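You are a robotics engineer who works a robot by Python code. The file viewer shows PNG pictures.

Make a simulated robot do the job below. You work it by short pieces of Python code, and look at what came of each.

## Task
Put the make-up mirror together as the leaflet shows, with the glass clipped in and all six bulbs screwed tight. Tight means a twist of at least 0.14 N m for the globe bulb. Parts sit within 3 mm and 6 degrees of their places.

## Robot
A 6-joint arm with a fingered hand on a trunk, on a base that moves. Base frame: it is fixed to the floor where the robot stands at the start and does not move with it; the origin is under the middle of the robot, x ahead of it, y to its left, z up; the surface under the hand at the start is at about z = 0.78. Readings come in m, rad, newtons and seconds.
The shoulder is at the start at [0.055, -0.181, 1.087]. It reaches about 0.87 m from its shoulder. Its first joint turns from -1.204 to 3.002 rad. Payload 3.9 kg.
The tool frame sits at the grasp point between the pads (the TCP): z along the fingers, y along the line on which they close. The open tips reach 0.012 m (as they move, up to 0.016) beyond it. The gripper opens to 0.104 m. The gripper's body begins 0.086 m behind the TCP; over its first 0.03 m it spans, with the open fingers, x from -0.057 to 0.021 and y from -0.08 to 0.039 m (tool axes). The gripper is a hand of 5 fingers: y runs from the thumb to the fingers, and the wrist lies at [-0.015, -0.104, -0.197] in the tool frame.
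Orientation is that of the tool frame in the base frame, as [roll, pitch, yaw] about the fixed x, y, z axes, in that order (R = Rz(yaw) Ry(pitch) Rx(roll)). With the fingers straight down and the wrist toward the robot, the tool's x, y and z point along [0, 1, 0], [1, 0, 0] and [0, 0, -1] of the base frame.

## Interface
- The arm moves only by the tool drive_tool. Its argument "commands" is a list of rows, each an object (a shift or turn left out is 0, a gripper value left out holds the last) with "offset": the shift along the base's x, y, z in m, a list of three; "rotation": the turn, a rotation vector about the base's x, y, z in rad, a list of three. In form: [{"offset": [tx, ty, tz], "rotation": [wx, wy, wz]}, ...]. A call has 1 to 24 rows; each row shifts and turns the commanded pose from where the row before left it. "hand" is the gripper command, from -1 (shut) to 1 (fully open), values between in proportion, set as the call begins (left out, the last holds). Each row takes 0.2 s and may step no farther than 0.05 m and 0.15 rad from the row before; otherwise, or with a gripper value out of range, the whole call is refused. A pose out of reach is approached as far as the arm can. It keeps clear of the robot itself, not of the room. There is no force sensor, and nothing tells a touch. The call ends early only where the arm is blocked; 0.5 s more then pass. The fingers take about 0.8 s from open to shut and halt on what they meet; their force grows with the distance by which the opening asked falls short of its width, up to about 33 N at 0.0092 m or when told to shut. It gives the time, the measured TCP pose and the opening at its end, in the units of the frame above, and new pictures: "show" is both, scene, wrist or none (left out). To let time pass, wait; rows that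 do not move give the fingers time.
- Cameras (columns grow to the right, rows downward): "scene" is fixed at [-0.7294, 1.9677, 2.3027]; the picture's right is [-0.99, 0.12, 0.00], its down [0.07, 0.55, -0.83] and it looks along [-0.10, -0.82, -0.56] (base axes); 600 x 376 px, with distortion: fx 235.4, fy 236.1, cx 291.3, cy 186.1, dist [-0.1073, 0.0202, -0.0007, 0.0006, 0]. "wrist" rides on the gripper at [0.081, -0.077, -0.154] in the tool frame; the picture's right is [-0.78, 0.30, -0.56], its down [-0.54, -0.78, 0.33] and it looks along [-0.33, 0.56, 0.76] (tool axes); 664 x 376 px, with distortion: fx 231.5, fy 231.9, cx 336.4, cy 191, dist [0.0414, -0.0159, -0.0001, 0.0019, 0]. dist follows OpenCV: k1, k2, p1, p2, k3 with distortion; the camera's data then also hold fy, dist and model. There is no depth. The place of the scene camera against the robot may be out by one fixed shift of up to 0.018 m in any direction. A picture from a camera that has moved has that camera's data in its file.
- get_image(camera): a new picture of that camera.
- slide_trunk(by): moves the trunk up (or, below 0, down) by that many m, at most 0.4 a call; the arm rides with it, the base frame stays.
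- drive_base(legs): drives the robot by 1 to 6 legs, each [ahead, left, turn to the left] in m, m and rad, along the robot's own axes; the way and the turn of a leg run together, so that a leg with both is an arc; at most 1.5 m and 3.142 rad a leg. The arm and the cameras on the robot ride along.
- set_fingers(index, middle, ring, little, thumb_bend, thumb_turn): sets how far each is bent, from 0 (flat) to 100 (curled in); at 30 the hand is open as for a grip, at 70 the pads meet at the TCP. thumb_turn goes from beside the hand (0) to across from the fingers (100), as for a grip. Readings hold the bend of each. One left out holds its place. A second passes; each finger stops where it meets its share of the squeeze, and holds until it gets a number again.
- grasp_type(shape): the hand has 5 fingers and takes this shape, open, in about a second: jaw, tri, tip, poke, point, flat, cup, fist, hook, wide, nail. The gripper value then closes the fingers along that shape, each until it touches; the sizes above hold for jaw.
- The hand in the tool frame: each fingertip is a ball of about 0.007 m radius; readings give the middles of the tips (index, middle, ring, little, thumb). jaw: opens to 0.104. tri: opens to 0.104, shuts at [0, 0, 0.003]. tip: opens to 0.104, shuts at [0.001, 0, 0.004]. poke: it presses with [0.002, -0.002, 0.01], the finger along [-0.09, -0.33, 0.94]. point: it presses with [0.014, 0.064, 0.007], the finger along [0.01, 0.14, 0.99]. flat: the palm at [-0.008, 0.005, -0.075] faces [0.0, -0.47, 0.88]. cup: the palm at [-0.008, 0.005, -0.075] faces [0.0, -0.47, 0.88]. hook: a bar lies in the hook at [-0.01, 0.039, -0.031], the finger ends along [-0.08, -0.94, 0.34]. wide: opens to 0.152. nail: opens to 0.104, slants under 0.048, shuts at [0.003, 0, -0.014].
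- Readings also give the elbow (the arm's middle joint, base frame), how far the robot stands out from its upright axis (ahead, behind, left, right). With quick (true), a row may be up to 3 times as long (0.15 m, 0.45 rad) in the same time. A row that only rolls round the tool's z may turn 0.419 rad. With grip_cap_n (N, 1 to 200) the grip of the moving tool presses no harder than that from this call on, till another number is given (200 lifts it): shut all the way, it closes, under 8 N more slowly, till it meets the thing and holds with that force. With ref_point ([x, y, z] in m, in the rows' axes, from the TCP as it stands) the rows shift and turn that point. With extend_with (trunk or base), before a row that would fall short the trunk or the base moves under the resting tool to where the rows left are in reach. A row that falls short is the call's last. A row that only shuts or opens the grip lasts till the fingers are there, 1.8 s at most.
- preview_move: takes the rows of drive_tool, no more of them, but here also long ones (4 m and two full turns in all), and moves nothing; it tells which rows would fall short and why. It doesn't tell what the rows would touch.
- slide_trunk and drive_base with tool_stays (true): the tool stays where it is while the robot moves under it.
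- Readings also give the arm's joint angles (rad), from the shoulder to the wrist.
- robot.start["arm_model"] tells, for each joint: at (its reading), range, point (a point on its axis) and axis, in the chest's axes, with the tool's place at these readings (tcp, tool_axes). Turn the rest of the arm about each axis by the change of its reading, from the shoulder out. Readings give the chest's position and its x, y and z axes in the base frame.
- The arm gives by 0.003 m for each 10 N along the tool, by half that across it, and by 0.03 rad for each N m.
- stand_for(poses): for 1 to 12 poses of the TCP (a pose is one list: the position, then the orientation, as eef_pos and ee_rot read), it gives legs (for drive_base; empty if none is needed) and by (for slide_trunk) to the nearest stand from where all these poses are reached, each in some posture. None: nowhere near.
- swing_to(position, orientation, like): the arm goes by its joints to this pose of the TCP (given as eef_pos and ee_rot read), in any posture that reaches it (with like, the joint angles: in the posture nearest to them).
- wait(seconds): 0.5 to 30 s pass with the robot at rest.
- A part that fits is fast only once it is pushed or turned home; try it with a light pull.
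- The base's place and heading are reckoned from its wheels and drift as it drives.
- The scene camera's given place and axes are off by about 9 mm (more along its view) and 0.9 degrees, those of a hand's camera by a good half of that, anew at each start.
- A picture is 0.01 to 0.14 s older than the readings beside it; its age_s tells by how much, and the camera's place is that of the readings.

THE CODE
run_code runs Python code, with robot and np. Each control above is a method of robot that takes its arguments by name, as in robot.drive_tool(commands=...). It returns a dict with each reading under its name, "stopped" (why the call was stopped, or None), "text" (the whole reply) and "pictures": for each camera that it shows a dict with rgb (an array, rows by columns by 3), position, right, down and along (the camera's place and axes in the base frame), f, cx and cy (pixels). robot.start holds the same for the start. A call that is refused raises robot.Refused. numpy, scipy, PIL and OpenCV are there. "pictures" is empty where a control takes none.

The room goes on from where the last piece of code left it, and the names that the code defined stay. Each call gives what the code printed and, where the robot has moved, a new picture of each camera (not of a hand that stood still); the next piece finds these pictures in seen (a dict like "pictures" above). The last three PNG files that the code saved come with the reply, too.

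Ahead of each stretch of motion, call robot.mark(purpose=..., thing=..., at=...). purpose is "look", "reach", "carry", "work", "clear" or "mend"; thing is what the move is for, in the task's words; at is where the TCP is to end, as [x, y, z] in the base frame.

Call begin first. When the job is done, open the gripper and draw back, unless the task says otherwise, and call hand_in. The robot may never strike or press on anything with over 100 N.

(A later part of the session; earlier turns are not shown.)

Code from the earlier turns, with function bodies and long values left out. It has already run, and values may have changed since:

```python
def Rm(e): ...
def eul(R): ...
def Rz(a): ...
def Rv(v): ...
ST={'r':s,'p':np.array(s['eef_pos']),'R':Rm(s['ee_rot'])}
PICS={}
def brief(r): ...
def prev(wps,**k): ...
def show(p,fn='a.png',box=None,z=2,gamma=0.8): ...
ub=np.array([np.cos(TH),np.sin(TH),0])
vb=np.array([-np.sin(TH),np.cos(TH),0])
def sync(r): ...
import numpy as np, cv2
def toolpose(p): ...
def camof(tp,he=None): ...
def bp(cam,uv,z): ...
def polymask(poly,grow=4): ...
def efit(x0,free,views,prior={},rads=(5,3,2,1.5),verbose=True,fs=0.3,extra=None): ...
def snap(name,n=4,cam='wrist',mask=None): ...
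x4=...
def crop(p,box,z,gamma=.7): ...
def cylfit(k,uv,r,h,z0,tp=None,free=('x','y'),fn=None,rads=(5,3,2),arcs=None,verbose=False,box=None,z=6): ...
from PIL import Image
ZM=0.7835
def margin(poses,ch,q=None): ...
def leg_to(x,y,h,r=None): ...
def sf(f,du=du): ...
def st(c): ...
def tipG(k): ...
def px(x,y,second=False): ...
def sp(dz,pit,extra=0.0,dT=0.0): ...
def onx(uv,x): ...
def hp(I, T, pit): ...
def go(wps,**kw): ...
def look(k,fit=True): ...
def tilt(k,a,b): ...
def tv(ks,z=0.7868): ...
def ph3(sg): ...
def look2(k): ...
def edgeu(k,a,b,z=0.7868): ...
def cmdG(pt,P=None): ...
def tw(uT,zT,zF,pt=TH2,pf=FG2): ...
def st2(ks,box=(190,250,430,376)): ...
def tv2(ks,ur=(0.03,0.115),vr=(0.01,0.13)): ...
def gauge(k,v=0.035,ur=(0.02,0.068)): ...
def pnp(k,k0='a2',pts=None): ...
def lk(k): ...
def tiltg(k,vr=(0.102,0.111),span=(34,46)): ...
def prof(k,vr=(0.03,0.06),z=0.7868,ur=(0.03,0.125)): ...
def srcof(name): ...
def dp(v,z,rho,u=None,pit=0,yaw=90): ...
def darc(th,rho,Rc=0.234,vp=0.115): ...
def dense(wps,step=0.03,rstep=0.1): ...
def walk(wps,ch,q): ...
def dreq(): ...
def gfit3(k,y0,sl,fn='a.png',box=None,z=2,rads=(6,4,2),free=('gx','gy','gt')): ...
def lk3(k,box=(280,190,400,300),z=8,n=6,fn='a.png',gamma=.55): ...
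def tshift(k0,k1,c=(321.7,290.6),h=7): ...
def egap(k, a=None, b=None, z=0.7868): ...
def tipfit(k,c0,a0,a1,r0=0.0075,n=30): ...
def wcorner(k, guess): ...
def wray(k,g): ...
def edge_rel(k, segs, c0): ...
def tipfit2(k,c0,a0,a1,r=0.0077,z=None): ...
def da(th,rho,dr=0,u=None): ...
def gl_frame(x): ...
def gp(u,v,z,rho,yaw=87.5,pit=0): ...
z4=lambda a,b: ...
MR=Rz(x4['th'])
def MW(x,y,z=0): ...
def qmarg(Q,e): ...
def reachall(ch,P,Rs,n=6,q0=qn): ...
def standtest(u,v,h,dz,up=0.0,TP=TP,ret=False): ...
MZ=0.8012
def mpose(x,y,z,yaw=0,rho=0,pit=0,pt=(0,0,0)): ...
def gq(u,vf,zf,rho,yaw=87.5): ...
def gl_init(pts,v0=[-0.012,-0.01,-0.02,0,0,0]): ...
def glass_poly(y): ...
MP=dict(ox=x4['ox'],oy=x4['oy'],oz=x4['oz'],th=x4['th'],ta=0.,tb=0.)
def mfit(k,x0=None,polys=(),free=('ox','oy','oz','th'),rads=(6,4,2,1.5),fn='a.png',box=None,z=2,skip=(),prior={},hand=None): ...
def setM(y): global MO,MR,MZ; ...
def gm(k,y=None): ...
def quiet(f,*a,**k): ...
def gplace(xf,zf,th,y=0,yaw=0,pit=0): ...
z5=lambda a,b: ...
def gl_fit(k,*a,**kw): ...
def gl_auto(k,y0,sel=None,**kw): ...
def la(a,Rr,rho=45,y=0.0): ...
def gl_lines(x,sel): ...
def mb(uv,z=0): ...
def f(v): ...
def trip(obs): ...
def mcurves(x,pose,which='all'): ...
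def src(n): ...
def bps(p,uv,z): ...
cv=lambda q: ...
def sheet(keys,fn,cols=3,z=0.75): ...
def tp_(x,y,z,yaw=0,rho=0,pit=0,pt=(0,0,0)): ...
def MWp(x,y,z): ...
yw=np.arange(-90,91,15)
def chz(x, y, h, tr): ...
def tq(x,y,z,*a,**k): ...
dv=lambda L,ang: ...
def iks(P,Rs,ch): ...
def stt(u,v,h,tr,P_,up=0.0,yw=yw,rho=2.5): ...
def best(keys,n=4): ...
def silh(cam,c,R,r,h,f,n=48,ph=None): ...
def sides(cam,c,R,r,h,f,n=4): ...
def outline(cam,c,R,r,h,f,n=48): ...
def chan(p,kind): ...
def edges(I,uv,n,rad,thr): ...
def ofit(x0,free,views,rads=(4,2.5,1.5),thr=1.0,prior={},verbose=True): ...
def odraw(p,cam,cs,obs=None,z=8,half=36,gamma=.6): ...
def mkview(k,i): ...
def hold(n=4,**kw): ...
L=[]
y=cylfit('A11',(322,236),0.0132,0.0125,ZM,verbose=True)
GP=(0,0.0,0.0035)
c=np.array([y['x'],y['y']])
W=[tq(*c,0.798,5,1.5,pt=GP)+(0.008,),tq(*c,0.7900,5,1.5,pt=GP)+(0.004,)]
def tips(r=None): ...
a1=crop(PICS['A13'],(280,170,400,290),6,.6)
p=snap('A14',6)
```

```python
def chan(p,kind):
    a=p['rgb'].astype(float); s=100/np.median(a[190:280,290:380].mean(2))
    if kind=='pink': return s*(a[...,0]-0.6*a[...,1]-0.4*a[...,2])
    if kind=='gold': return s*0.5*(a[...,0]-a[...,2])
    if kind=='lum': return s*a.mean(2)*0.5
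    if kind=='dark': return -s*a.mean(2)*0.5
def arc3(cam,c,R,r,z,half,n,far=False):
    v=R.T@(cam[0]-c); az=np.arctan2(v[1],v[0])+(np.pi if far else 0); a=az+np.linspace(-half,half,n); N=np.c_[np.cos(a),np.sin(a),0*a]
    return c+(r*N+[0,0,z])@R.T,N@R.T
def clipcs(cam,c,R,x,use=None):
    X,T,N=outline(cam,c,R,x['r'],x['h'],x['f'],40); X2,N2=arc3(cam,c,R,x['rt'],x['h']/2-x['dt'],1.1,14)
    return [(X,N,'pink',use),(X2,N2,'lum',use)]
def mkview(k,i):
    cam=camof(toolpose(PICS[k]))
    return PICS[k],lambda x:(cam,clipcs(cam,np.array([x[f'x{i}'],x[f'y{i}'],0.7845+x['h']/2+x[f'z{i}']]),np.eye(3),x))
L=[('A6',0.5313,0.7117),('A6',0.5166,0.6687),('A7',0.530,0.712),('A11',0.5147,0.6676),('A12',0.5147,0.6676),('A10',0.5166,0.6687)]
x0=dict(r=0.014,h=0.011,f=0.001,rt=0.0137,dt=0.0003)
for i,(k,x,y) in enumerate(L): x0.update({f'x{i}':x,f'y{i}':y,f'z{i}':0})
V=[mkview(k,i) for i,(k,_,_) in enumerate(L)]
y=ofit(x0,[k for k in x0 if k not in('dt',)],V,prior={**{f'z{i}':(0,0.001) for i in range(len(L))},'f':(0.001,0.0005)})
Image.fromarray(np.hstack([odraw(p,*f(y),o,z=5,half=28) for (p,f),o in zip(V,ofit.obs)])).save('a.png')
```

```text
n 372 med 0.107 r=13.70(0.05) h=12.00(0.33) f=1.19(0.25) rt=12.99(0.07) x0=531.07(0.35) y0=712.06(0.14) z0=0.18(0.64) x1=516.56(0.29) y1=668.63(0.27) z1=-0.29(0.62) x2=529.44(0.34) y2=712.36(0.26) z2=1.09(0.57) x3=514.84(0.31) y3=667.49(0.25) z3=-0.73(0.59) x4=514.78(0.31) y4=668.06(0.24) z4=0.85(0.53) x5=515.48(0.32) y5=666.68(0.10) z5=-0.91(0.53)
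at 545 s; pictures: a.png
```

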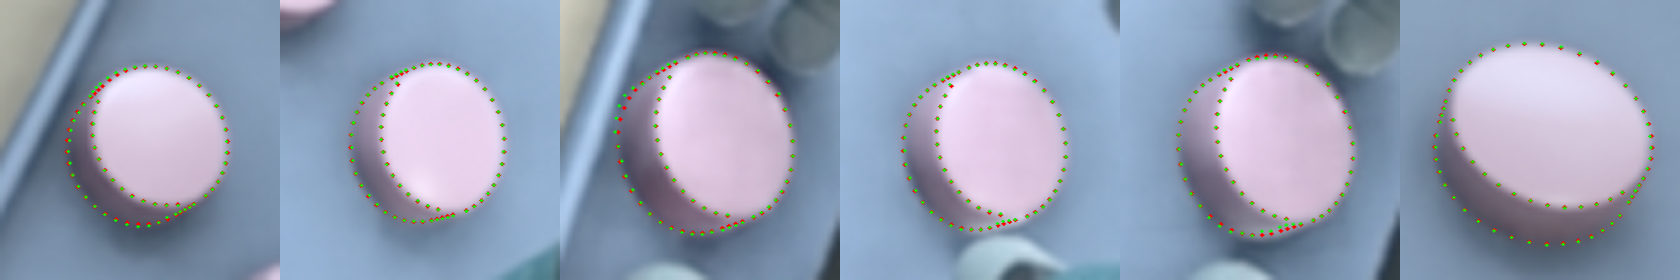

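```python
CL=dict(r=0.0137,h=0.012,f=0.0012,rt=0.013,dt=0.0003)
cam0=camof((np.zeros(3),np.eye(3))); FL=np.diag([1.,-1,-1])
def inmask(polys):
    m=np.zeros((376,664),bool)
    for q in polys: m|=polymask(q,1)
    return lambda uv,X: ~m[np.clip(uv[:,1].round().astype(int),0,375),np.clip(uv[:,0].round().astype(int),0,663)]
THB=[(316,252),(321,246),(329,245),(338,249),(352,250),(352,280),(316,280)]
def handfit(k,y0=None,M=CL,cs=clipcs,polys=(THB,),free=('x','y','z','a','b'),prior={},z=7,half=28,rads=(3,2,1.5),verbose=True):
    p=PICS[k]; use=inmask(polys)
    f=lambda x:(cam0,cs(cam0,np.array([x['x'],x['y'],x['z']]),Rv([x['a'],x['b'],0])@FL,M,use))
    y=ofit(dict(y0 or dict(x=0,y=-0.003,z=0.007,a=0,b=0)),list(free),[(p,f)],prior=prior,rads=rads,verbose=verbose)
    handfit.im=odraw(p,*f(y),ofit.obs[0],z=z,half=half); return y
ims=[]
for k in ['A7','A12','A13','A14']:
    y=handfit(k,dict(x=0,y=-0.003 if k in('A13','A14') else 0,z=0.007,a=0,b=0),polys=(THB,) if k in('A13','A14') else ()); ims.append(handfit.im)
Image.fromarray(np.hstack(ims)).save('a.png')
print(toolpose(PICS['A13'])[1].T@[0,0,1])
```

```text
n 62 med 0.171 x=1.69(0.33) y=-0.99(0.30) z=5.19(0.61) a=46.39(11.37) b=-11.10(12.73)
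n 62 med 0.088 x=0.40(0.24) y=-0.57(0.25) z=5.68(0.47) a=14.68(12.33) b=-3.48(11.56)
n 41 med 0.094 x=-0.37(0.31) y=-4.83(0.35) z=6.90(0.65) a=4.66(18.64) b=-8.04(14.07)
n 42 med 0.075 x=-0.40(0.28) y=-4.48(0.32) z=7.51(0.58) a=33.21(18.14) b=-2.35(15.02)
[ 0.0102  0.0224 -0.9997]
at 545 s; pictures: a.png
```

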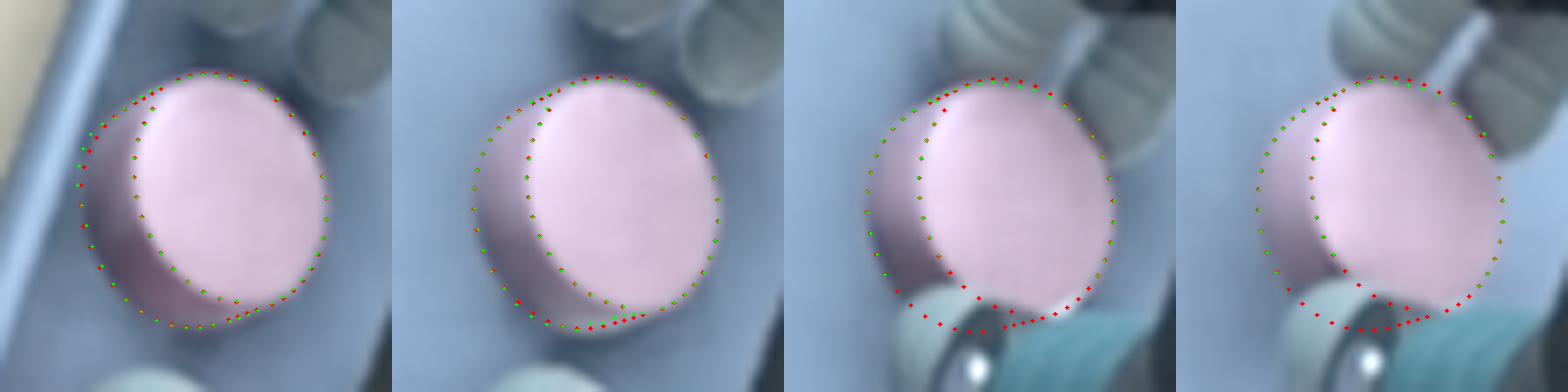

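```python
PT={'c3':(0.51,0.57,0.797),'c2':(0.64,0.60,0.797),'c1':(0.722,0.607,0.797),'r6':(0.785,0.705,0.797),'r5':(0.675,0.667,0.797),'r4':(0.79,0.613,0.797),'r2':(0.545,0.36,0.797),
 'pNR':MWp(-0.1237,-0.0422,0.013),'pFR':MWp(0.1237,-0.0422,0.013),'pFL':MWp(0.1237,0.0422,0.013),'pNL':MWp(-0.1237,0.0422,0.013),'sFR':MWp(0.0985,-0.1145,0.013),'sNR':MWp(-0.0985,-0.1145,0.013),'sFL':MWp(0.0985,0.1145,0.013),'sNL':MWp(-0.0985,0.1145,0.013)}
names=list(PT); TPn=np.array([PT[k] for k in names],float); res=[]
for u in [0.11,0.145]:
 for v in [0.25,0.28,0.31,0.34,0.37,0.40,0.44]:
  for h in [0.5,0.58,0.66,0.74,0.82]:
   for tr in [0.15,0.19,0.23]:
    m=np.minimum(stt(u,v,h,tr,TPn)[0],stt(u,v,h,tr,TPn,up=0.04)[0]); res.append((u,v,h,tr,m.max(1),yw[m.argmax(1)]))
print(names)
def best(keys,n=4):
    ii=[names.index(k) for k in keys]; rs=sorted(res,key=lambda r:-r[4][ii].min()); print(keys)
    for r_ in rs[:n]: print('  ',r_[:4],r_[4].round(2)); print('      ',r_[5])
best(['c3','c2','c1','pNR','pFR','pFL','pNL']); best(['r4','r5','r6','sFL','sNL']); best(names,2)
```

```text
['c3', 'c2', 'c1', 'r6', 'r5', 'r4', 'r2', 'pNR', 'pFR', 'pFL', 'pNL', 'sFR', 'sNR', 'sFL', 'sNL']
['c3', 'c2', 'c1', 'pNR', 'pFR', 'pFL', 'pNL']
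   (0.145, 0.31, 0.74, 0.23) [-0.02  0.18  0.18 -0.92  0.04 -0.23  0.5   0.01  0.09  0.31 -0.05 -0.07 -0.31  0.46  0.4 ]
       [ 90  90  60  90  60  30  90  90 -30 -15 -90 -30  45 -15 -60]
   (0.11, 0.31, 0.66, 0.19) [-0.05  0.14  0.08 -0.94 -0.05 -0.76  0.52  0.07 -0.06  0.26 -0.02 -0.17 -0.07  0.44  0.36]
       [ 90  90  45  30  45  75  90  90 -15 -15 -90 -15  45   0 -60]
   (0.145, 0.37, 0.58, 0.19) [-0.08  0.12  0.16 -0.67  0.06 -0.14  0.43 -0.04 -0.09  0.26 -0.09 -0.17 -0.09  0.45  0.31]
       [ 90  90  75  30  90   0  90  75 -15 -15  90 -30  30 -15 -75]
   (0.145, 0.31, 0.66, 0.23) [-0.1   0.1   0.05 -1.08 -0.08 -0.38  0.52 -0.02 -0.03  0.28  0.32 -0.11 -0.03  0.44  0.46]
       [ 90  90  45  90  45  90  90  90 -15 -15 -90 -15 -90 -15 -45]
['r4', 'r5', 'r6', 'sFL', 'sNL']
   (0.11, 0.44, 0.74, 0.19) [ 0.42  0.48  0.41 -0.12  0.34  0.21  0.39 -0.62 -0.33 -0.41 -0.15 -0.57  0.13  0.29  0.12]
       [ 90  90  60  30  75  30 -30  30 -30 -30  90 -45 -90 -30  90]
   (0.145, 0.44, 0.82, 0.23) [ 0.43  0.53  0.46 -0.12  0.38  0.28  0.43 -0.8  -0.32 -0.07 -0.34 -0.65 -0.56  0.31 -0.  ]
       [ 90  90  60   0  90  30 -15 -90 -30 -30  90 -30 -90 -45  90]
   (0.145, 0.4, 0.58, 0.15) [-0.02  0.18  0.25 -0.08  0.1   0.2   0.32 -0.07 -0.23  0.31 -0.45 -0.17 -0.34  0.5  -0.15]
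       [ 90  90  90  30  90  60  90  75 -30 -15  90 -30  30 -15 -90]
   (0.145, 0.4, 0.5, 0.15) [-0.13  0.08  0.16 -0.15  0.02  0.09  0.36  0.02 -0.28  0.26  0.05 -0.2  -0.05  0.47  0.12]
       [ 90  90  90  30  90  45  90  60   0 -15  90 -30  30 -15 -90]
['c3', 'c2', 'c1', 'r6', 'r5', 'r4', 'r2', 'pNR', 'pFR', 'pFL', 'pNL', 'sFR', 'sNR', 'sFL', 'sNL']
   (0.145, 0.4, 0.5, 0.15) [-0.13  0.08  0.16 -0.15  0.02  0.09  0.36  0.02 -0.28  0.26  0.05 -0.2  -0.05  0.47  0.12]
       [ 90  90  90  30  90  45  90  60   0 -15  90 -30  30 -15 -90]
   (0.145, 0.34, 0.66, 0.19) [-0.06  0.15  0.2  -0.3   0.1  -0.18  0.4  -0.02  0.13  0.35 -0.28 -0.07 -0.24  0.51  0.14]
       [ 90  90  75  45  90  30  90  90 -30 -15 -90 -30  75 -15 -90]
at 545 s; pictures: none, as the robot has not moved
```

```python
yw2=np.arange(-120,121,10)
def rngs(m,th=0.08):
    o=[];s=None
    for y_,ok in zip(list(yw2)+[999],list(m>th)+[False]):
        if ok and s is None: s=y_
        if not ok and s is not None: o.append(f'{s}..{pv}'); s=None
        pv=y_
    return ','.join(o) or '-'
def table(u,v,h,tr,keys=None,up=0.04):
    keys=keys or names; P_=np.array([PT[k] for k in keys],float)
    m=np.minimum(stt(u,v,h,tr,P_,yw=yw2)[0],stt(u,v,h,tr,P_,up=up,yw=yw2)[0]); print((u,v,h,tr),' '.join(f'{k}[{rngs(x)}]' for k,x in zip(keys,m)))
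for s in [(0.12,0.15,0.35,0.15),(0.145,0.2,0.45,0.15),(0.145,0.28,0.5,0.15),(0.145,0.34,0.6,0.15),(0.145,0.34,0.66,0.19),(0.145,0.38,0.55,0.12),(0.145,0.42,0.55,0.08),(0.145,0.46,0.5,0.08),(0.145,0.46,0.6,0.08),(0.11,0.46,0.55,0.08),(0.11,0.42,0.6,0.08),(0.145,0.46,0.55,0.04),(0.145,0.46,0.6,0.15)]: table(*s); print()
```

```text
(0.12, 0.15, 0.35, 0.15) c3[-] c2[-] c1[-] r6[-] r5[-] r4[-] r2[-] pNR[-70..0,70..120] pFR[-50..30] pFL[-50..50] pNL[-70..20,40..120] sFR[-60..30] sNR[-80..-20,50..110] sFL[-60..70] sNL[-20..110]

(0.145, 0.2, 0.45, 0.15) c3[-] c2[-] c1[-] r6[-] r5[-] r4[-] r2[-] pNR[-70..-60,100..120] pFR[-70..40] pFL[-70..60] pNL[-60..-20,100..120] sFR[-70..20] sNR[-90..-80,80..120] sFL[-80..80] sNL[-60..30,80..120]

(0.145, 0.28, 0.5, 0.15) c3[-] c2[-] c1[-] r6[-] r5[-] r4[-] r2[70..110] pNR[110..120] pFR[-60..20] pFL[-70..40] pNL[-80..-70,120..120] sFR[-60..0] sNR[-120..-110,70..80] sFL[-90..70] sNL[-60..-50,100..120]

(0.145, 0.34, 0.6, 0.15) c3[-] c2[100..120] c1[70..90] r6[-] r5[-] r4[40..50] r2[30..120] pNR[100..100] pFR[-50..0] pFL[-70..30] pNL[-] sFR[-30..-30] sNR[-] sFL[-100..60] sNL[-]

(0.145, 0.34, 0.66, 0.19) c3[-] c2[80..120] c1[50..80] r6[-] r5[90..90] r4[-] r2[20..120] pNR[-] pFR[-40..-20] pFL[-70..20] pNL[120..120] sFR[-] sNR[-120..-120] sFL[-90..50] sNL[-90..-80,120..120]

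(0.145, 0.38, 0.55, 0.12) c3[-] c2[90..120] c1[60..100] r6[-] r5[-] r4[40..70] r2[20..120] pNR[-] pFR[-40..-10] pFL[-70..20] pNL[-] sFR[-] sNR[-] sFL[-100..60] sNL[-]

(0.145, 0.42, 0.55, 0.08) c3[-] c2[70..110] c1[50..120] r6[60..70] r5[90..120] r4[30..90] r2[-10..-10,110..120] pNR[-] pFR[-30..-30] pFL[-70..20] pNL[-] sFR[-] sNR[-] sFL[-100..-30,30..50] sNL[-]

(0.145, 0.46, 0.5, 0.08) c3[-] c2[60..100] c1[40..120] r6[60..70] r5[80..120] r4[20..90] r2[-30..-20,110..120] pNR[-] pFR[-] pFL[-60..0] pNL[100..100] sFR[-] sNR[-] sFL[-90..40] sNL[110..120]

(0.145, 0.46, 0.6, 0.08) c3[70..100] c2[40..110] c1[20..120] r6[30..80] r5[60..120] r4[-20..90] r2[-40..-30] pNR[-] pFR[-] pFL[-70..0] pNL[100..100] sFR[-] sNR[-] sFL[-100..-50] sNL[-]

(0.11, 0.46, 0.55, 0.08) c3[70..100] c2[40..110] c1[20..110] r6[40..50] r5[60..120] r4[-10..70] r2[-40..-10,110..120] pNR[-] pFR[-] pFL[-] pNL[-] sFR[-] sNR[-] sFL[-80..-20,10..20] sNL[100..110]

(0.11, 0.42, 0.6, 0.08) c3[80..100] c2[50..120] c1[20..110] r6[40..40] r5[60..120] r4[-10..70] r2[-40..-10,110..120] pNR[-] pFR[-] pFL[-50..0] pNL[110..110] sFR[-] sNR[-120..-120] sFL[-90..-20,20..40] sNL[-]

(0.145, 0.46, 0.55, 0.04) c3[-] c2[50..100] c1[30..110] r6[50..80] r5[70..110] r4[10..100] r2[-] pNR[-] pFR[-] pFL[-70..10] pNL[110..110] sFR[-] sNR[-] sFL[-100..-50,30..40] sNL[-]

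(0.145, 0.46, 0.6, 0.15) c3[70..120] c2[40..120] c1[10..110] r6[30..60] r5[60..120] r4[-20..80] r2[-60..20,110..120] pNR[-] pFR[-] pFL[-30..-20] pNL[-] sFR[-] sNR[-] sFL[-80..30] sNL[100..120]
at 545 s; pictures: none, as the robot has not moved
```

```python
km=['pNR','pFR','pFL','pNL','sFR','sNR','sFL','sNL','r2']; kt=['c3','c2','c1','r6','r5','r4','r2']
for s in [(0.12,0.10,0.2,0.15),(0.12,0.10,0.3,0.15),(0.12,0.16,0.2,0.15),(0.12,0.2,0.15,0.15),(0.12,0.25,0.1,0.15),(0.12,0.25,0.25,0.15),(0.14,0.3,0.1,0.15),(0.09,0.15,0.25,0.15)]: table(*s,keys=km)
print()
for s in [(0.12,0.45,0.8,0.15),(0.12,0.5,0.7,0.15),(0.12,0.55,0.6,0.15),(0.12,0.6,0.5,0.15),(0.14,0.4,0.9,0.15),(0.14,0.35,1.0,0.15),(0.08,0.5,0.7,0.15)]: table(*s,keys=kt)
```

```text
(0.12, 0.1, 0.2, 0.15) pNR[-80..100] pFR[-30..20] pFL[-30..30] pNL[10..100] sFR[-40..20] sNR[-90..100] sFL[20..50] sNL[40..90] r2[-]
(0.12, 0.1, 0.3, 0.15) pNR[-80..110] pFR[-40..30] pFL[-40..50] pNL[-10..110] sFR[-60..30] sNR[-80..110] sFL[-10..60] sNL[20..100] r2[-]
(0.12, 0.16, 0.2, 0.15) pNR[-80..100] pFR[-20..10] pFL[-30..30] pNL[-30..100] sFR[-30..10] sNR[-90..100] sFL[-20..50] sNL[10..100] r2[-]
(0.12, 0.2, 0.15, 0.15) pNR[-90..100] pFR[-] pFL[-20..10] pNL[-90..-90,-70..100] sFR[-] sNR[-110..90] sFL[-20..40] sNL[0..90] r2[-]
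(0.12, 0.25, 0.1, 0.15) pNR[-100..80] pFR[-] pFL[-] pNL[-90..90] sFR[-] sNR[-120..60] sFL[-30..30] sNL[-20..90] r2[-]
(0.12, 0.25, 0.25, 0.15) pNR[-90..0,40..100] pFR[-] pFL[-30..20] pNL[-80..110] sFR[-] sNR[-110..70] sFL[-50..50] sNL[-80..100] r2[-]
(0.14, 0.3, 0.1, 0.15) pNR[-100..90] pFR[-] pFL[-] pNL[-90..90] sFR[-] sNR[-120..50] sFL[-50..30] sNL[-90..90] r2[-]
(0.09, 0.15, 0.25, 0.15) pNR[-80..100] pFR[-] pFL[0..0] pNL[-60..100] sFR[-] sNR[-100..100] sFL[-30..40] sNL[0..100] r2[-]

(0.12, 0.45, 0.8, 0.15) c3[40..120] c2[-60..120] c1[-60..110] r6[0..60] r5[-10..120] r4[-30..70] r2[-40..-10]
(0.12, 0.5, 0.7, 0.15) c3[30..120] c2[-20..120] c1[-70..110] r6[-10..60] r5[0..120] r4[-40..80] r2[-40..-40,-20..-20]
(0.12, 0.55, 0.6, 0.15) c3[30..120] c2[-20..120] c1[-70..100] r6[-10..60] r5[10..120] r4[-40..70] r2[-50..-50,-30..-20,120..120]
(0.12, 0.6, 0.5, 0.15) c3[10..120] c2[-20..120] c1[-70..90] r6[-10..50] r5[10..120] r4[-40..60] r2[-60..-30,100..120]
(0.14, 0.4, 0.9, 0.15) c3[50..120] c2[-50..-50,-30..120] c1[-70..120] r6[0..80] r5[-60..-60,-10..120] r4[-40..90] r2[-40..-20,0..10]
(0.14, 0.35, 1.0, 0.15) c3[50..120] c2[-50..120] c1[-60..120] r6[0..70] r5[-50..120] r4[-30..90] r2[-30..-20,20..20]
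(0.08, 0.5, 0.7, 0.15) c3[20..120] c2[-80..110] c1[-50..90] r6[-] r5[-50..100] r4[-10..50] r2[-50..-10,120..120]
at 545 s; pictures: none, as the robot has not moved
```

```python
def rel_pose(p,R,b_to,b_from=None):
    """pose now that becomes (p,R) once the base stands at b_to"""
    bx,by,bh=b_from or ST['r']['robot x, y, heading']; D=Rz(bh-b_to[2])
    return D@(p-[b_to[0],b_to[1],0])+[bx,by,0],D@R
def uvh(u,v,h): b=u*ub+v*vb; return (b[0],b[1],h)
SM=uvh(0.13,0.11,0.3)
pg=MWp(-0.1237,-0.0422,0); tgt=tp_(pg[0],pg[1],0.885,6.4,1.5); w=rel_pose(*tgt,SM); print(w[0],eul(w[1]))
robot.mark(purpose='carry',thing='pink clip 2',at=[round(float(v),3) for v in (pg[0],pg[1],0.815)])
W=[(ST['p']+[0,0,0.015],ST['R'],0.015),w+(0.025,0.11)]; prev(W); r=go(W); tips()
p=snap('A15',6); y=handfit('A15',y); Image.fromarray(handfit.im).save('a.png')
```

```text
[0.4953 0.6332 0.885 ] [3.1154 0.     2.1155]
6 every row is in reach
fingertips at the last pose, as now bent (base frame): [[0.503, 0.647, 0.88], [0.511, 0.632, 0.88], [0.501, 0.607, 0.947], [0.507, 0.598, 0.952], [0.476, 0.62, 0.879]]
t 547.0 pos [0.4966, 0.6328, 0.8834] rot [3.117, 0.002, 2.117] gap 0.0164 q [-0.274, 0.874, 0.0, 2.229, 0.393, -1.192, 0.738] stopped None
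  err mm [ 1.3 -0.4 -1.6] rad [-0.003  0.     0.002]
tips [[7.9, 13.8, 4.9], [-9.9, 14.2, 4.4], [-1.1, -21.8, 4.2]] z [0.8788 0.8794 0.8787]
A15 7 tcp [0.4949 0.6345 0.8843] err mm [-0.4264  1.316  -0.7038] rot err [0.0036 0.0041 0.0006]
n 42 med 0.059 x=-1.37(0.28) y=-3.48(0.31) z=9.20(0.60) a=40.93(18.65) b=-12.57(13.26)
at 547 s; pictures: scene, wrist, a.png
```

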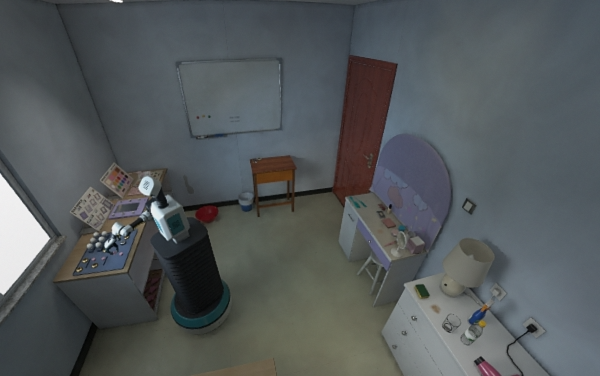

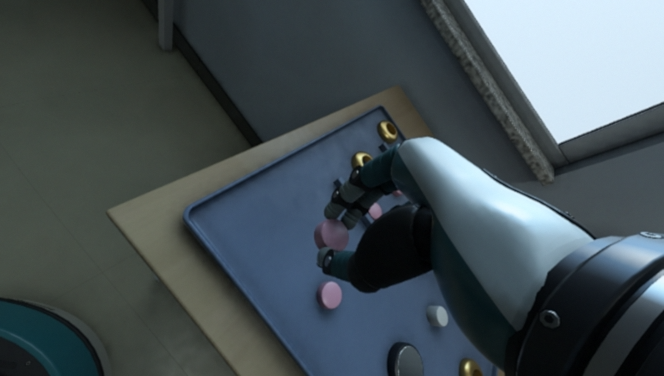

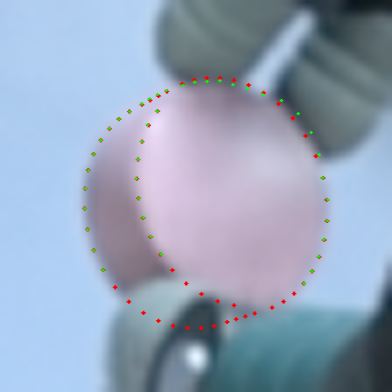

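```python
L=leg_to(*SM); print(L)
r=robot.drive_base(legs=[L]); sync(r); brief(r); print(r['robot x, y, heading'],r['text'].split('time:')[0]); tips()
p=snap('B1',6); show(p,'b.png',z=2)
y=handfit('B1',y); Image.fromarray(handfit.im).save('c.png')
```

```text
[-0.11415719971588478, -0.5356871088077533, -0.433]
t 551.3 pos [0.6063, -0.0991, 0.8841] rot [3.118, -0.001, 1.692] gap 0.0168 q [-0.274, 0.869, 0.0, 2.231, 0.389, -1.196, 0.735] stopped None
[0.1171, 0.1346, 0.313] 
tips [[8.7, 12.5, 4.4], [-9.9, 14.2, 4.4], [-1.1, -21.8, 4.2]] z [0.88   0.88   0.8794]
B1 7 tcp [ 0.6086 -0.0956  0.8822] err mm [ 2.2744  3.478  -1.8641] rot err [ 0.0035 -0.0003 -0.0001]
n 40 med 0.126 x=-1.75(0.33) y=-3.58(0.38) z=10.01(0.70) a=9.32(28.01) b=-53.08(21.41)
at 551 s; pictures: scene, wrist, b.png, c.png
```

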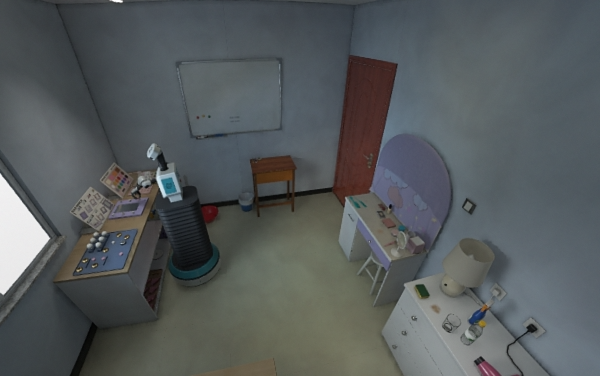

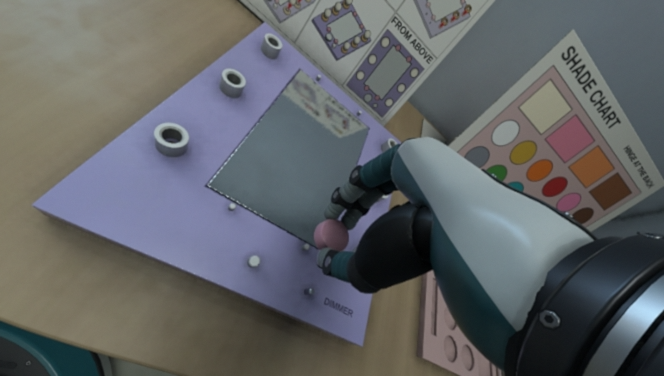

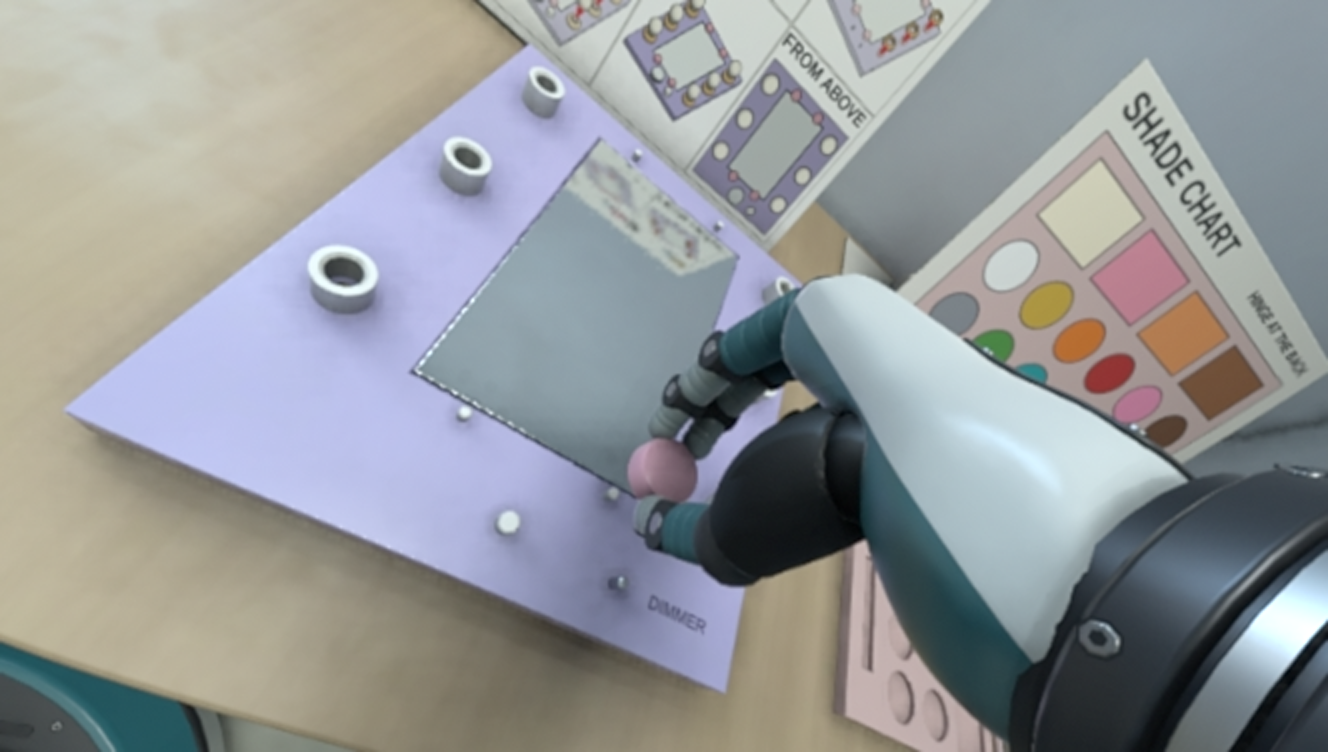

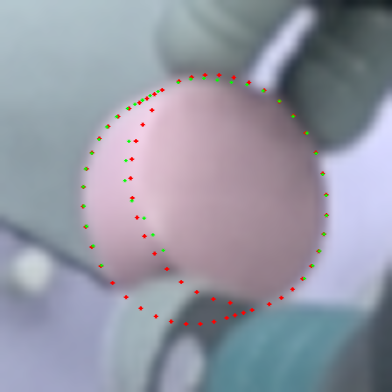

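```python
x4_old=dict(x4); x4.update(mx=-0.1586,mh=0.007,mr=0.0047,kx=-0.1617,ky=-0.0616,kh=0.0114,kr=0.0027); print({k:round(v*1000,2) for k,v in x4.items()}); print(MP)
def minit(k,pairs):
    cam=camof(toolpose(PICS[k])); A=np.array([q[0] for q in pairs],float); B=np.array([bp(cam,[q[1]],MZ+q[0][2])[0] for q in pairs])
    a=A[:,:2]-A[:,:2].mean(0); b=B[:,:2]-B[:,:2].mean(0); th=np.arctan2((a[:,0]*b[:,1]-a[:,1]*b[:,0]).sum(),(a*b).sum()); o=B.mean(0)-Rz(th)@A.mean(0)
    return dict(MP,ox=o[0],oy=o[1],th=th)
y0=minit('B1',[((-0.0985,0.1145,0.0179),(171,134)),((0.0985,0.1145,0.0179),(272,40)),((-0.1586,0,0.007),(254,261)),((0.1237,-0.0422,0.007),(359,113))]); print(y0)
CLP=[(312,222),(350,215),(352,255),(340,282),(315,275),(312,245)]
ym=mfit('B1',y0,polys=[CLP],skip=('bn',),fn='a.png',z=2)
for n_,c_,r_ in efit.rr: print(c_,len(r_),np.round(np.median(r_),2) if len(r_) else '',end='; ')
```

```text
{'W': np.float64(145.72), 'xf': np.float64(145.82), 'xn': np.float64(-185.9), 'rx': 116.0, 'ry': 71.5, 'sy': np.float64(114.53), 'sx': np.float64(98.46), 'sr': np.float64(12.0), 'sh': np.float64(17.86), 'hr': np.float64(7.13), 'hz': np.float64(16.57), 'px': np.float64(123.66), 'py': np.float64(42.23), 'pr': np.float64(2.45), 'ph': np.float64(6.91), 'mx': -158.6, 'mr': 4.7, 'mh': 7.0, 'kx': -161.7, 'ky': -61.6, 'kr': 2.7, 'kh': 11.4, 'ox': np.float64(716.84), 'oy': np.float64(-59.52), 'oz': np.float64(801.15), 'th': np.float64(99.88), 'h0': np.float64(-0.72), 'h1': np.float64(-2.08), 'h2': np.float64(2.9), 'h3': np.float64(7.88), 'h4': np.float64(5.15), 'h5': np.float64(-1.55), 'm1_0': np.float64(-0.71), 'm1_1': np.float64(-0.16), 'm1_2': np.float64(0.3), 'm1_3': np.float64(0.4), 'm1_4': np.float64(0.58), 'm1_5': np.float64(0.44), 'leaf1_0': np.float64(0.42), 'leaf1_1': np.float64(0.13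), 'leaf1_2': np.float64(-0.47), 'leaf1_3': np.float64(-0.11), 'leaf1_4': np.float64(-0.42), 'leaf1_5': np.float64(-0.7), 'w0_0': np.float64(0.16), 'w0_1': np.float64(0.03), 'w0_2': np.float64(0.13), 'w0_3': np.float64(0.27), 'w0_4': np.float64(-0.27), 'w0_5': np.float64(-0.11), 'gx': np.float64(538.38), 'gy': np.float64(537.49), 'gz': np.float64(788.08), 'gt': np.float64(114.29), 'gw': np.float64(69.86), 'gl': np.float64(114.58), 'cz': np.float64(794.87), 'cr': np.float64(13.12), 'c1x': np.float64(725.68), 'c1y': np.float64(599.31), 'c2x': np.float64(643.13), 'c2y': np.float64(593.89), 'c3x': np.float64(501.67), 'c3y': np.float64(681.52), 'nx': np.float64(603.63), 'ny': np.float64(691.34), 'nz': np.float64(800.61), 'nr': np.float64(12.2), 'ax': 659.9, 'ay': 389.4, 'az': 795.5, 'ar': 21.0, 'bz': np.float64(-1007.6), 'br': np.float64(254.43), 'b3x': np.float64(1608.37), 'b3y': np.float64(-241.42), 'b4x': np.float64(2757.67), 'b4y': np.float64(294.18), 'mat1_0': np.float64(-0.19), 'mat1_1': np.float64(-0.32), 'mat1_2': np.float64(0.24), 'mat1_3': np.float64(-0.52), 'mat1_4': np.float64(0.47), 'mat1_5': np.float64(0.02), 'g1_0': np.float64(0.1), 'g1_1': np.float64(0.49), 'g1_2': np.float64(0.13), 'g1_3': np.float64(0.57), 'g1_4': np.float64(-0.93), 'g1_5': np.float64(0.51), 'g2_0': np.float64(0.08), 'g2_1': np.float64(-0.12), 'g2_2': np.float64(-0.41), 'g2_3': np.float64(-0.23), 'g2_4': np.float64(1.24), 'g2_5': np.float64(-0.33)}
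{'ox': np.float64(0.7242573718766209), 'oy': np.float64(-0.055757891771658505), 'oz': np.float64(0.8013528040330943), 'th': np.float64(0.1114219575354072), 'ta': 0.0, 'tb': 0.0}
{'ox': np.float64(0.7287090794912385), 'oy': np.float64(-0.047155463660722256), 'oz': np.float64(0.8013528040330943), 'th': np.float64(0.12075498568642438), 'ta': 0.0, 'tb': 0.0}
n 263 med|r| 0.12 rms 0.303
  ox=730.12(0.16) oy=-47.68(0.10) oz=801.65(0.18) th=123.77(0.64)
bl 36 -0.07; bf 23 0.05; br 5 0.16; s01 28 0.02; h01 16 0.03; s0-1 0 ; h0-1 0 ; s11 28 -0.03; h11 16 0.09; s1-1 0 ; h1-1 0 ; s21 28 -0.06; h21 16 0.34; s2-1 5 -0.11; h2-1 0 ; p-11 10 -0.01; p-1-1 10 -0.25; p11 10 -0.24; p1-1 10 -0.3; mg 14 0.25; kn 8 0.53;
at 551 s; pictures: a.png
```

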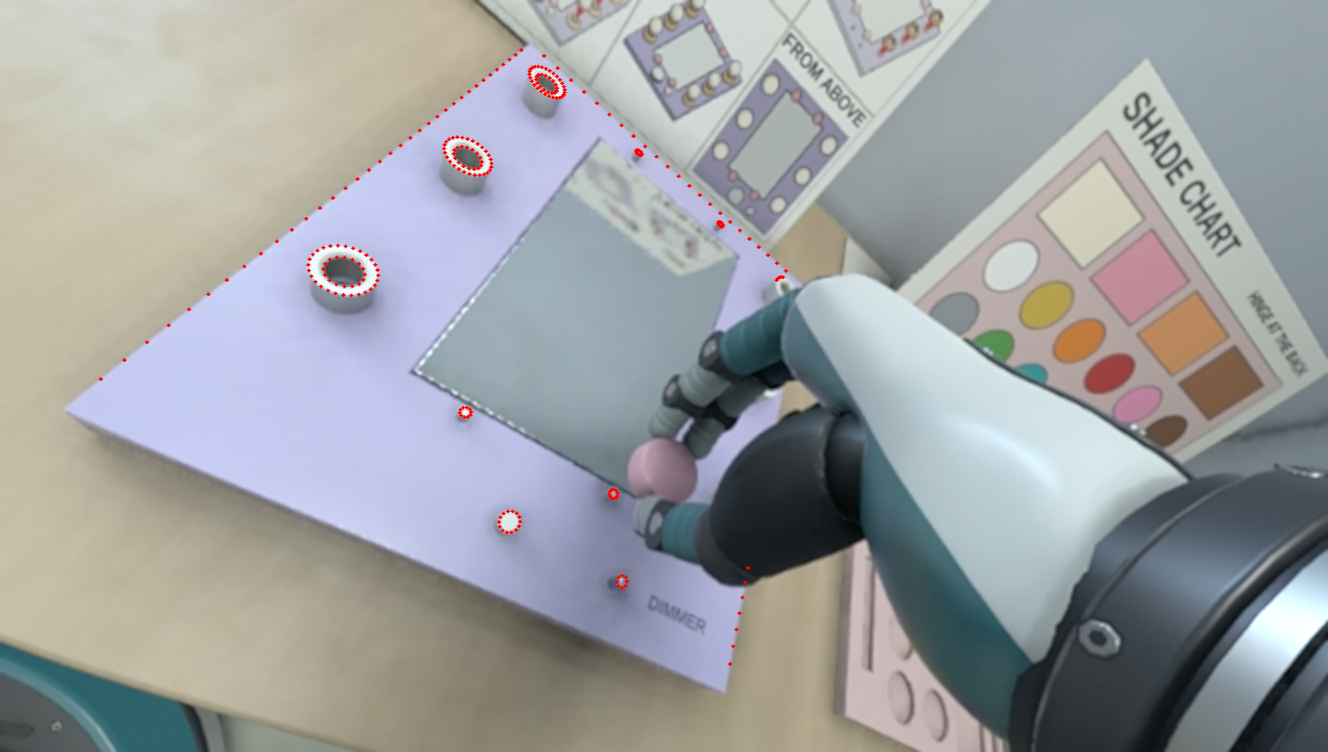

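```python
F6=('ox','oy','oz','th','ta','tb'); PR6={'ta':(0,0.004),'tb':(0,0.004)}
def inM(k,ym,c):
    t,R=toolpose(PICS[k]); Rm_=Rv([ym['ta'],ym['tb'],0])@Rz(ym['th']); return Rm_.T@(t+R@np.array(c)-[ym['ox'],ym['oy'],ym['oz']]), Rm_.T@R
def mv(d,st=0.02,rs=0.12,R=None): return (ST['p']+MR@np.array(d,float),ST['R'] if R is None else R,st,rs)
ym=mfit('B1',ym,polys=[CLP],skip=('bn',),free=F6,prior=PR6,rads=(2,1.5),fn=None); setM(dict(ym,ta=0,tb=0))
cH=np.array([-0.0008,-0.0042,0.0082]); cur,Rr=inM('B1',ym,cH); print(cur*1000,Rr.round(3))
tg=np.array([-0.12366,-0.04223,0.006]); d=tg+[0,0,0.011]-cur; print(d*1000)
r=go([mv(d+[0,0,0.012],0.022),mv(d,0.008)])
p=snap('B2',8); show(p,'b.png',box=(220,150,420,330),z=5,gamma=.7)
ym=mfit('B2',MP,polys=[CLP],skip=('bn','p-1-1'),free=F6,prior=PR6,fn='a.png',z=2)
y=handfit('B2',dict(x=cH[0],y=cH[1],z=cH[2],a=0.03,b=0),prior={'z':(0.0082,0.0003)}); Image.fromarray(handfit.im).save('c.png')
cur,Rr=inM('B2',ym,[y['x'],y['y'],y['z']]); print('part - target mm',((cur-tg)*1000).round(2))
```

```text
n 264 med|r| 0.111 rms 0.287
  ox=730.17(0.15) oy=-47.61(0.10) oz=801.72(0.17) th=123.28(0.70) ta=-2.28(1.29) tb=-0.76(0.94)
[-130.5473  -33.615    72.1961] [[ 0.002  1.     0.024]
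 [ 1.    -0.002  0.007]
 [ 0.007  0.024 -1.   ]]
[  6.8873  -8.615  -55.1961]
t 553.5 pos [0.616, -0.1057, 0.8276] rot [3.118, 0.001, 1.694] gap 0.0168 q [-0.241, 0.691, 0.0, 2.07, 0.323, -1.108, 0.564] stopped None
  err mm [ 1.8  1.1 -1.3] rad [-0.002 -0.     0.002]
B2 9 tcp [ 0.6161 -0.1041  0.8274] err mm [ 1.8998  2.6777 -1.4864] rot err [ 0.003   0.0014 -0.0004]
n 240 med|r| 0.159 rms 0.349
  ox=729.00(0.14) oy=-49.56(0.11) oz=802.58(0.12) th=122.27(0.76) ta=-1.94(0.99) tb=-0.81(0.82)
n 40 med 0.136 x=-1.07(0.14) y=-4.41(0.17) z=8.07(0.28) a=77.63(20.21) b=-50.53(19.62)
part - target mm [ 0.72  0.78 10.66]
at 553 s; pictures: scene, wrist, b.png, a.png, c.png
```

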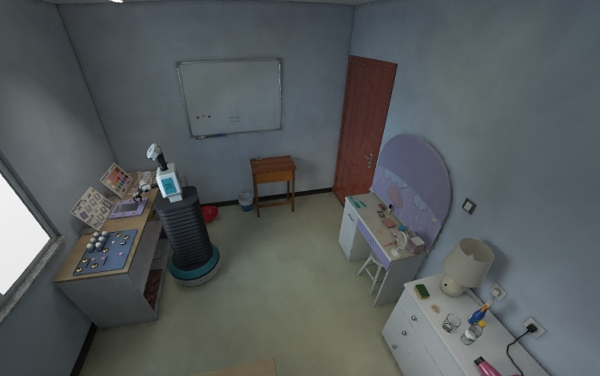

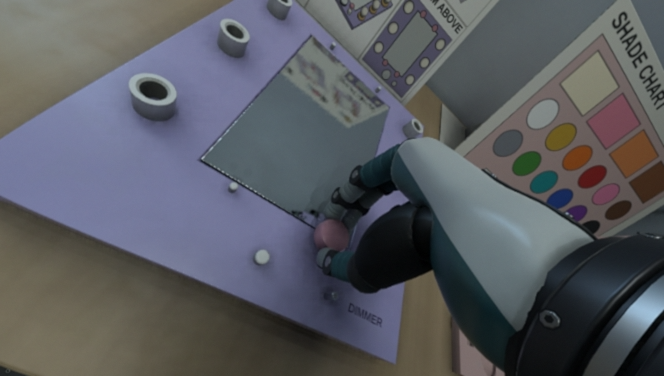

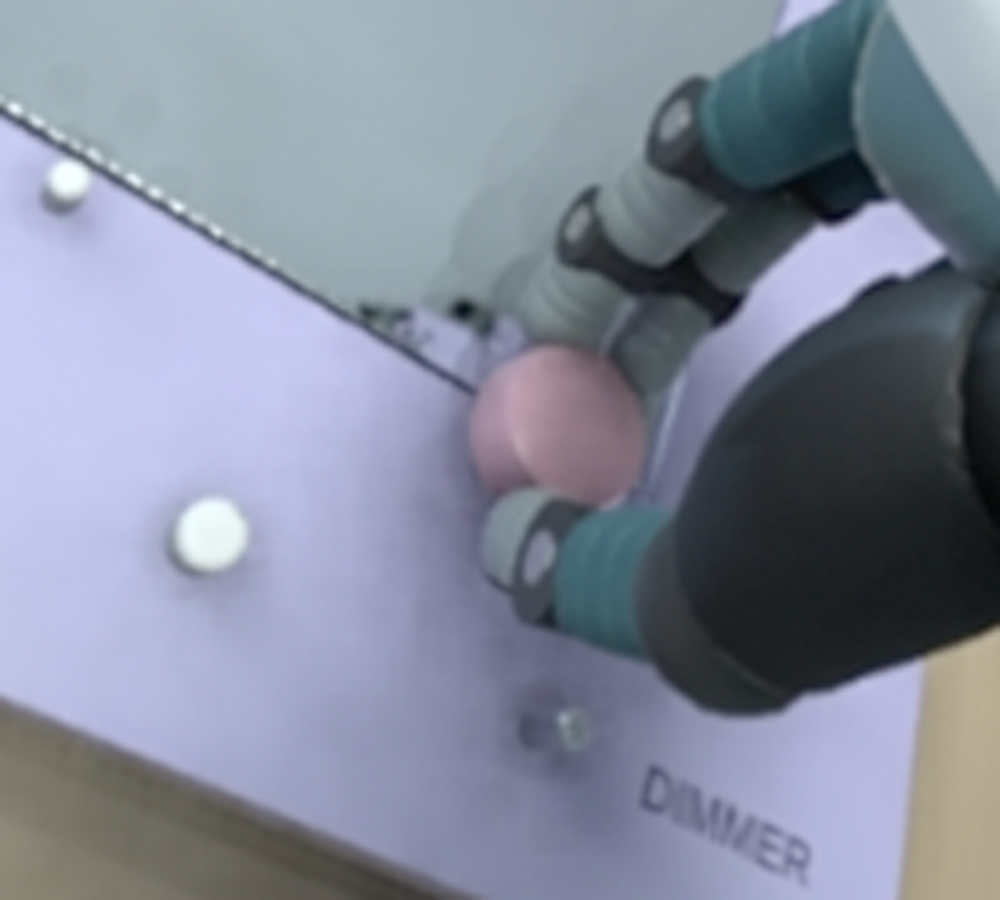

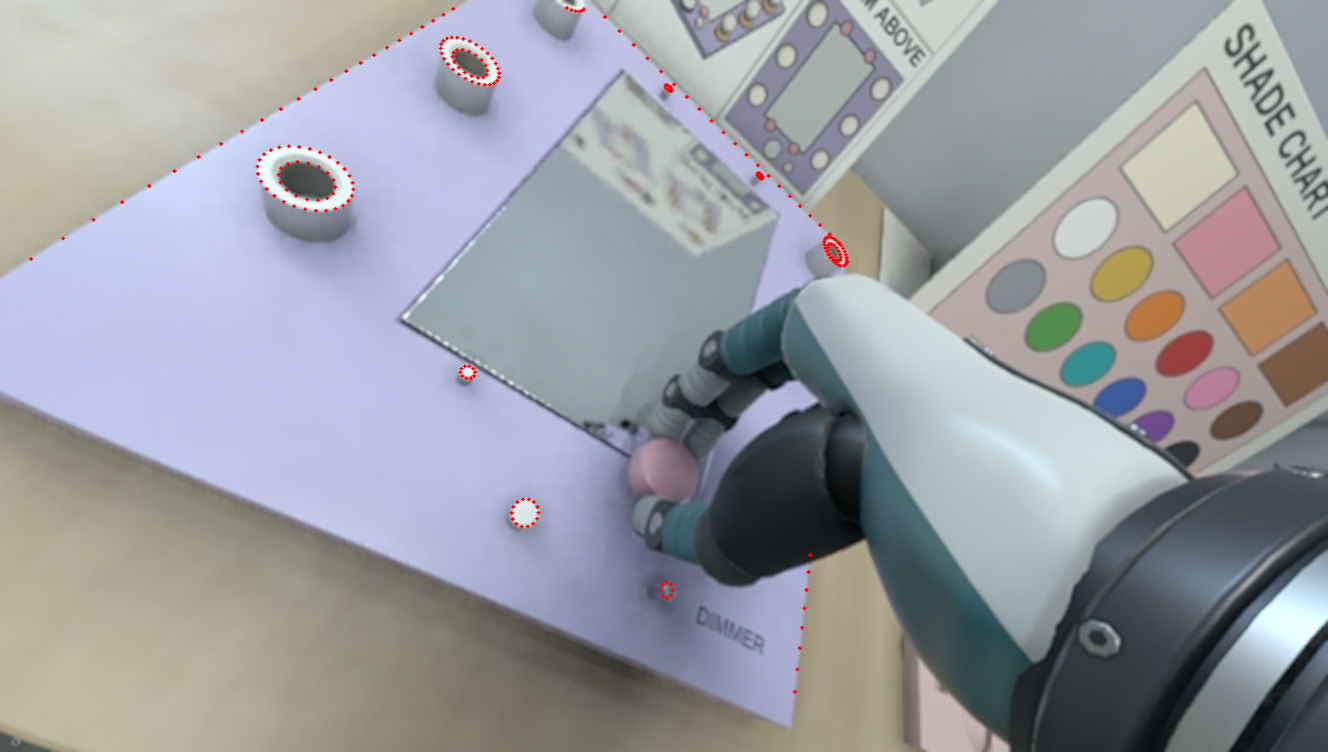

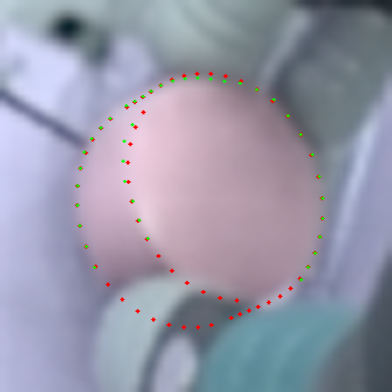

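```python
e_=cur-tg
r=go([mv([-e_[0],-e_[1],-0.002],0.003),mv([-e_[0],-e_[1],-0.008],0.002)])
def check(k,tg,zp=0.0082,sg=0.0003,skip=('bn',),polys=None,M=CL,cs=clipcs,y0=None,hp=(THB,),half=28,z=7):
    global ym,yh
    p=snap(k,8); ym=mfit(k,MP,polys=polys or [CLP],skip=skip,free=F6,prior=PR6,fn=None)
    yh=handfit(k,y0 or yh,M=M,cs=cs,polys=hp,prior={'z':(zp,sg)},half=half,z=z)
    cur,Rr=inM(k,ym,[yh['x'],yh['y'],yh['z']]); up=Rr@Rv([yh['a'],yh['b'],0])@[0,0,-1]
    print('part - target mm',((cur-tg)*1000).round(2),'tilt deg',np.degrees(up[:2]).round(1),'tcp z over frame',(inM(k,ym,[0,0,0])[0][2]*1000).round(1)); return cur-tg
yh=y; e_=check('B3',tg,skip=('bn','p-1-1'))
Image.fromarray(np.hstack([crop(PICS[k],(280,180,390,290),6,.6) for k in('B2','B3')])).save('a.png'); Image.fromarray(handfit.im).save('c.png')
```

```text
t 554.7 pos [0.615, -0.1071, 0.8202] rot [3.12, 0.001, 1.692] gap 0.0169 q [-0.244, 0.674, 0.0, 2.053, 0.312, -1.091, 0.55] stopped None
  err mm [ 1.4  0.6 -0.7] rad [-0.002  0.002  0.   ]
B3 9 tcp [ 0.6155 -0.1034  0.8179] err mm [ 1.8936  4.2243 -3.0066] rot err [ 0.0041 -0.0003 -0.0002]
n 231 med|r| 0.145 rms 0.387
  ox=729.62(0.13) oy=-47.93(0.10) oz=801.35(0.10) th=122.71(0.81) ta=-1.63(0.95) tb=-2.02(0.71)
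n 41 med 0.142 x=-1.15(0.14) y=-4.28(0.17) z=8.25(0.27) a=85.21(20.02) b=-30.66(19.97)
part - target mm [-0.49 -0.02  2.33] tilt deg [3.6 1.4] tcp z over frame 16.7
at 555 s; pictures: scene, wrist, a.png, c.png
```

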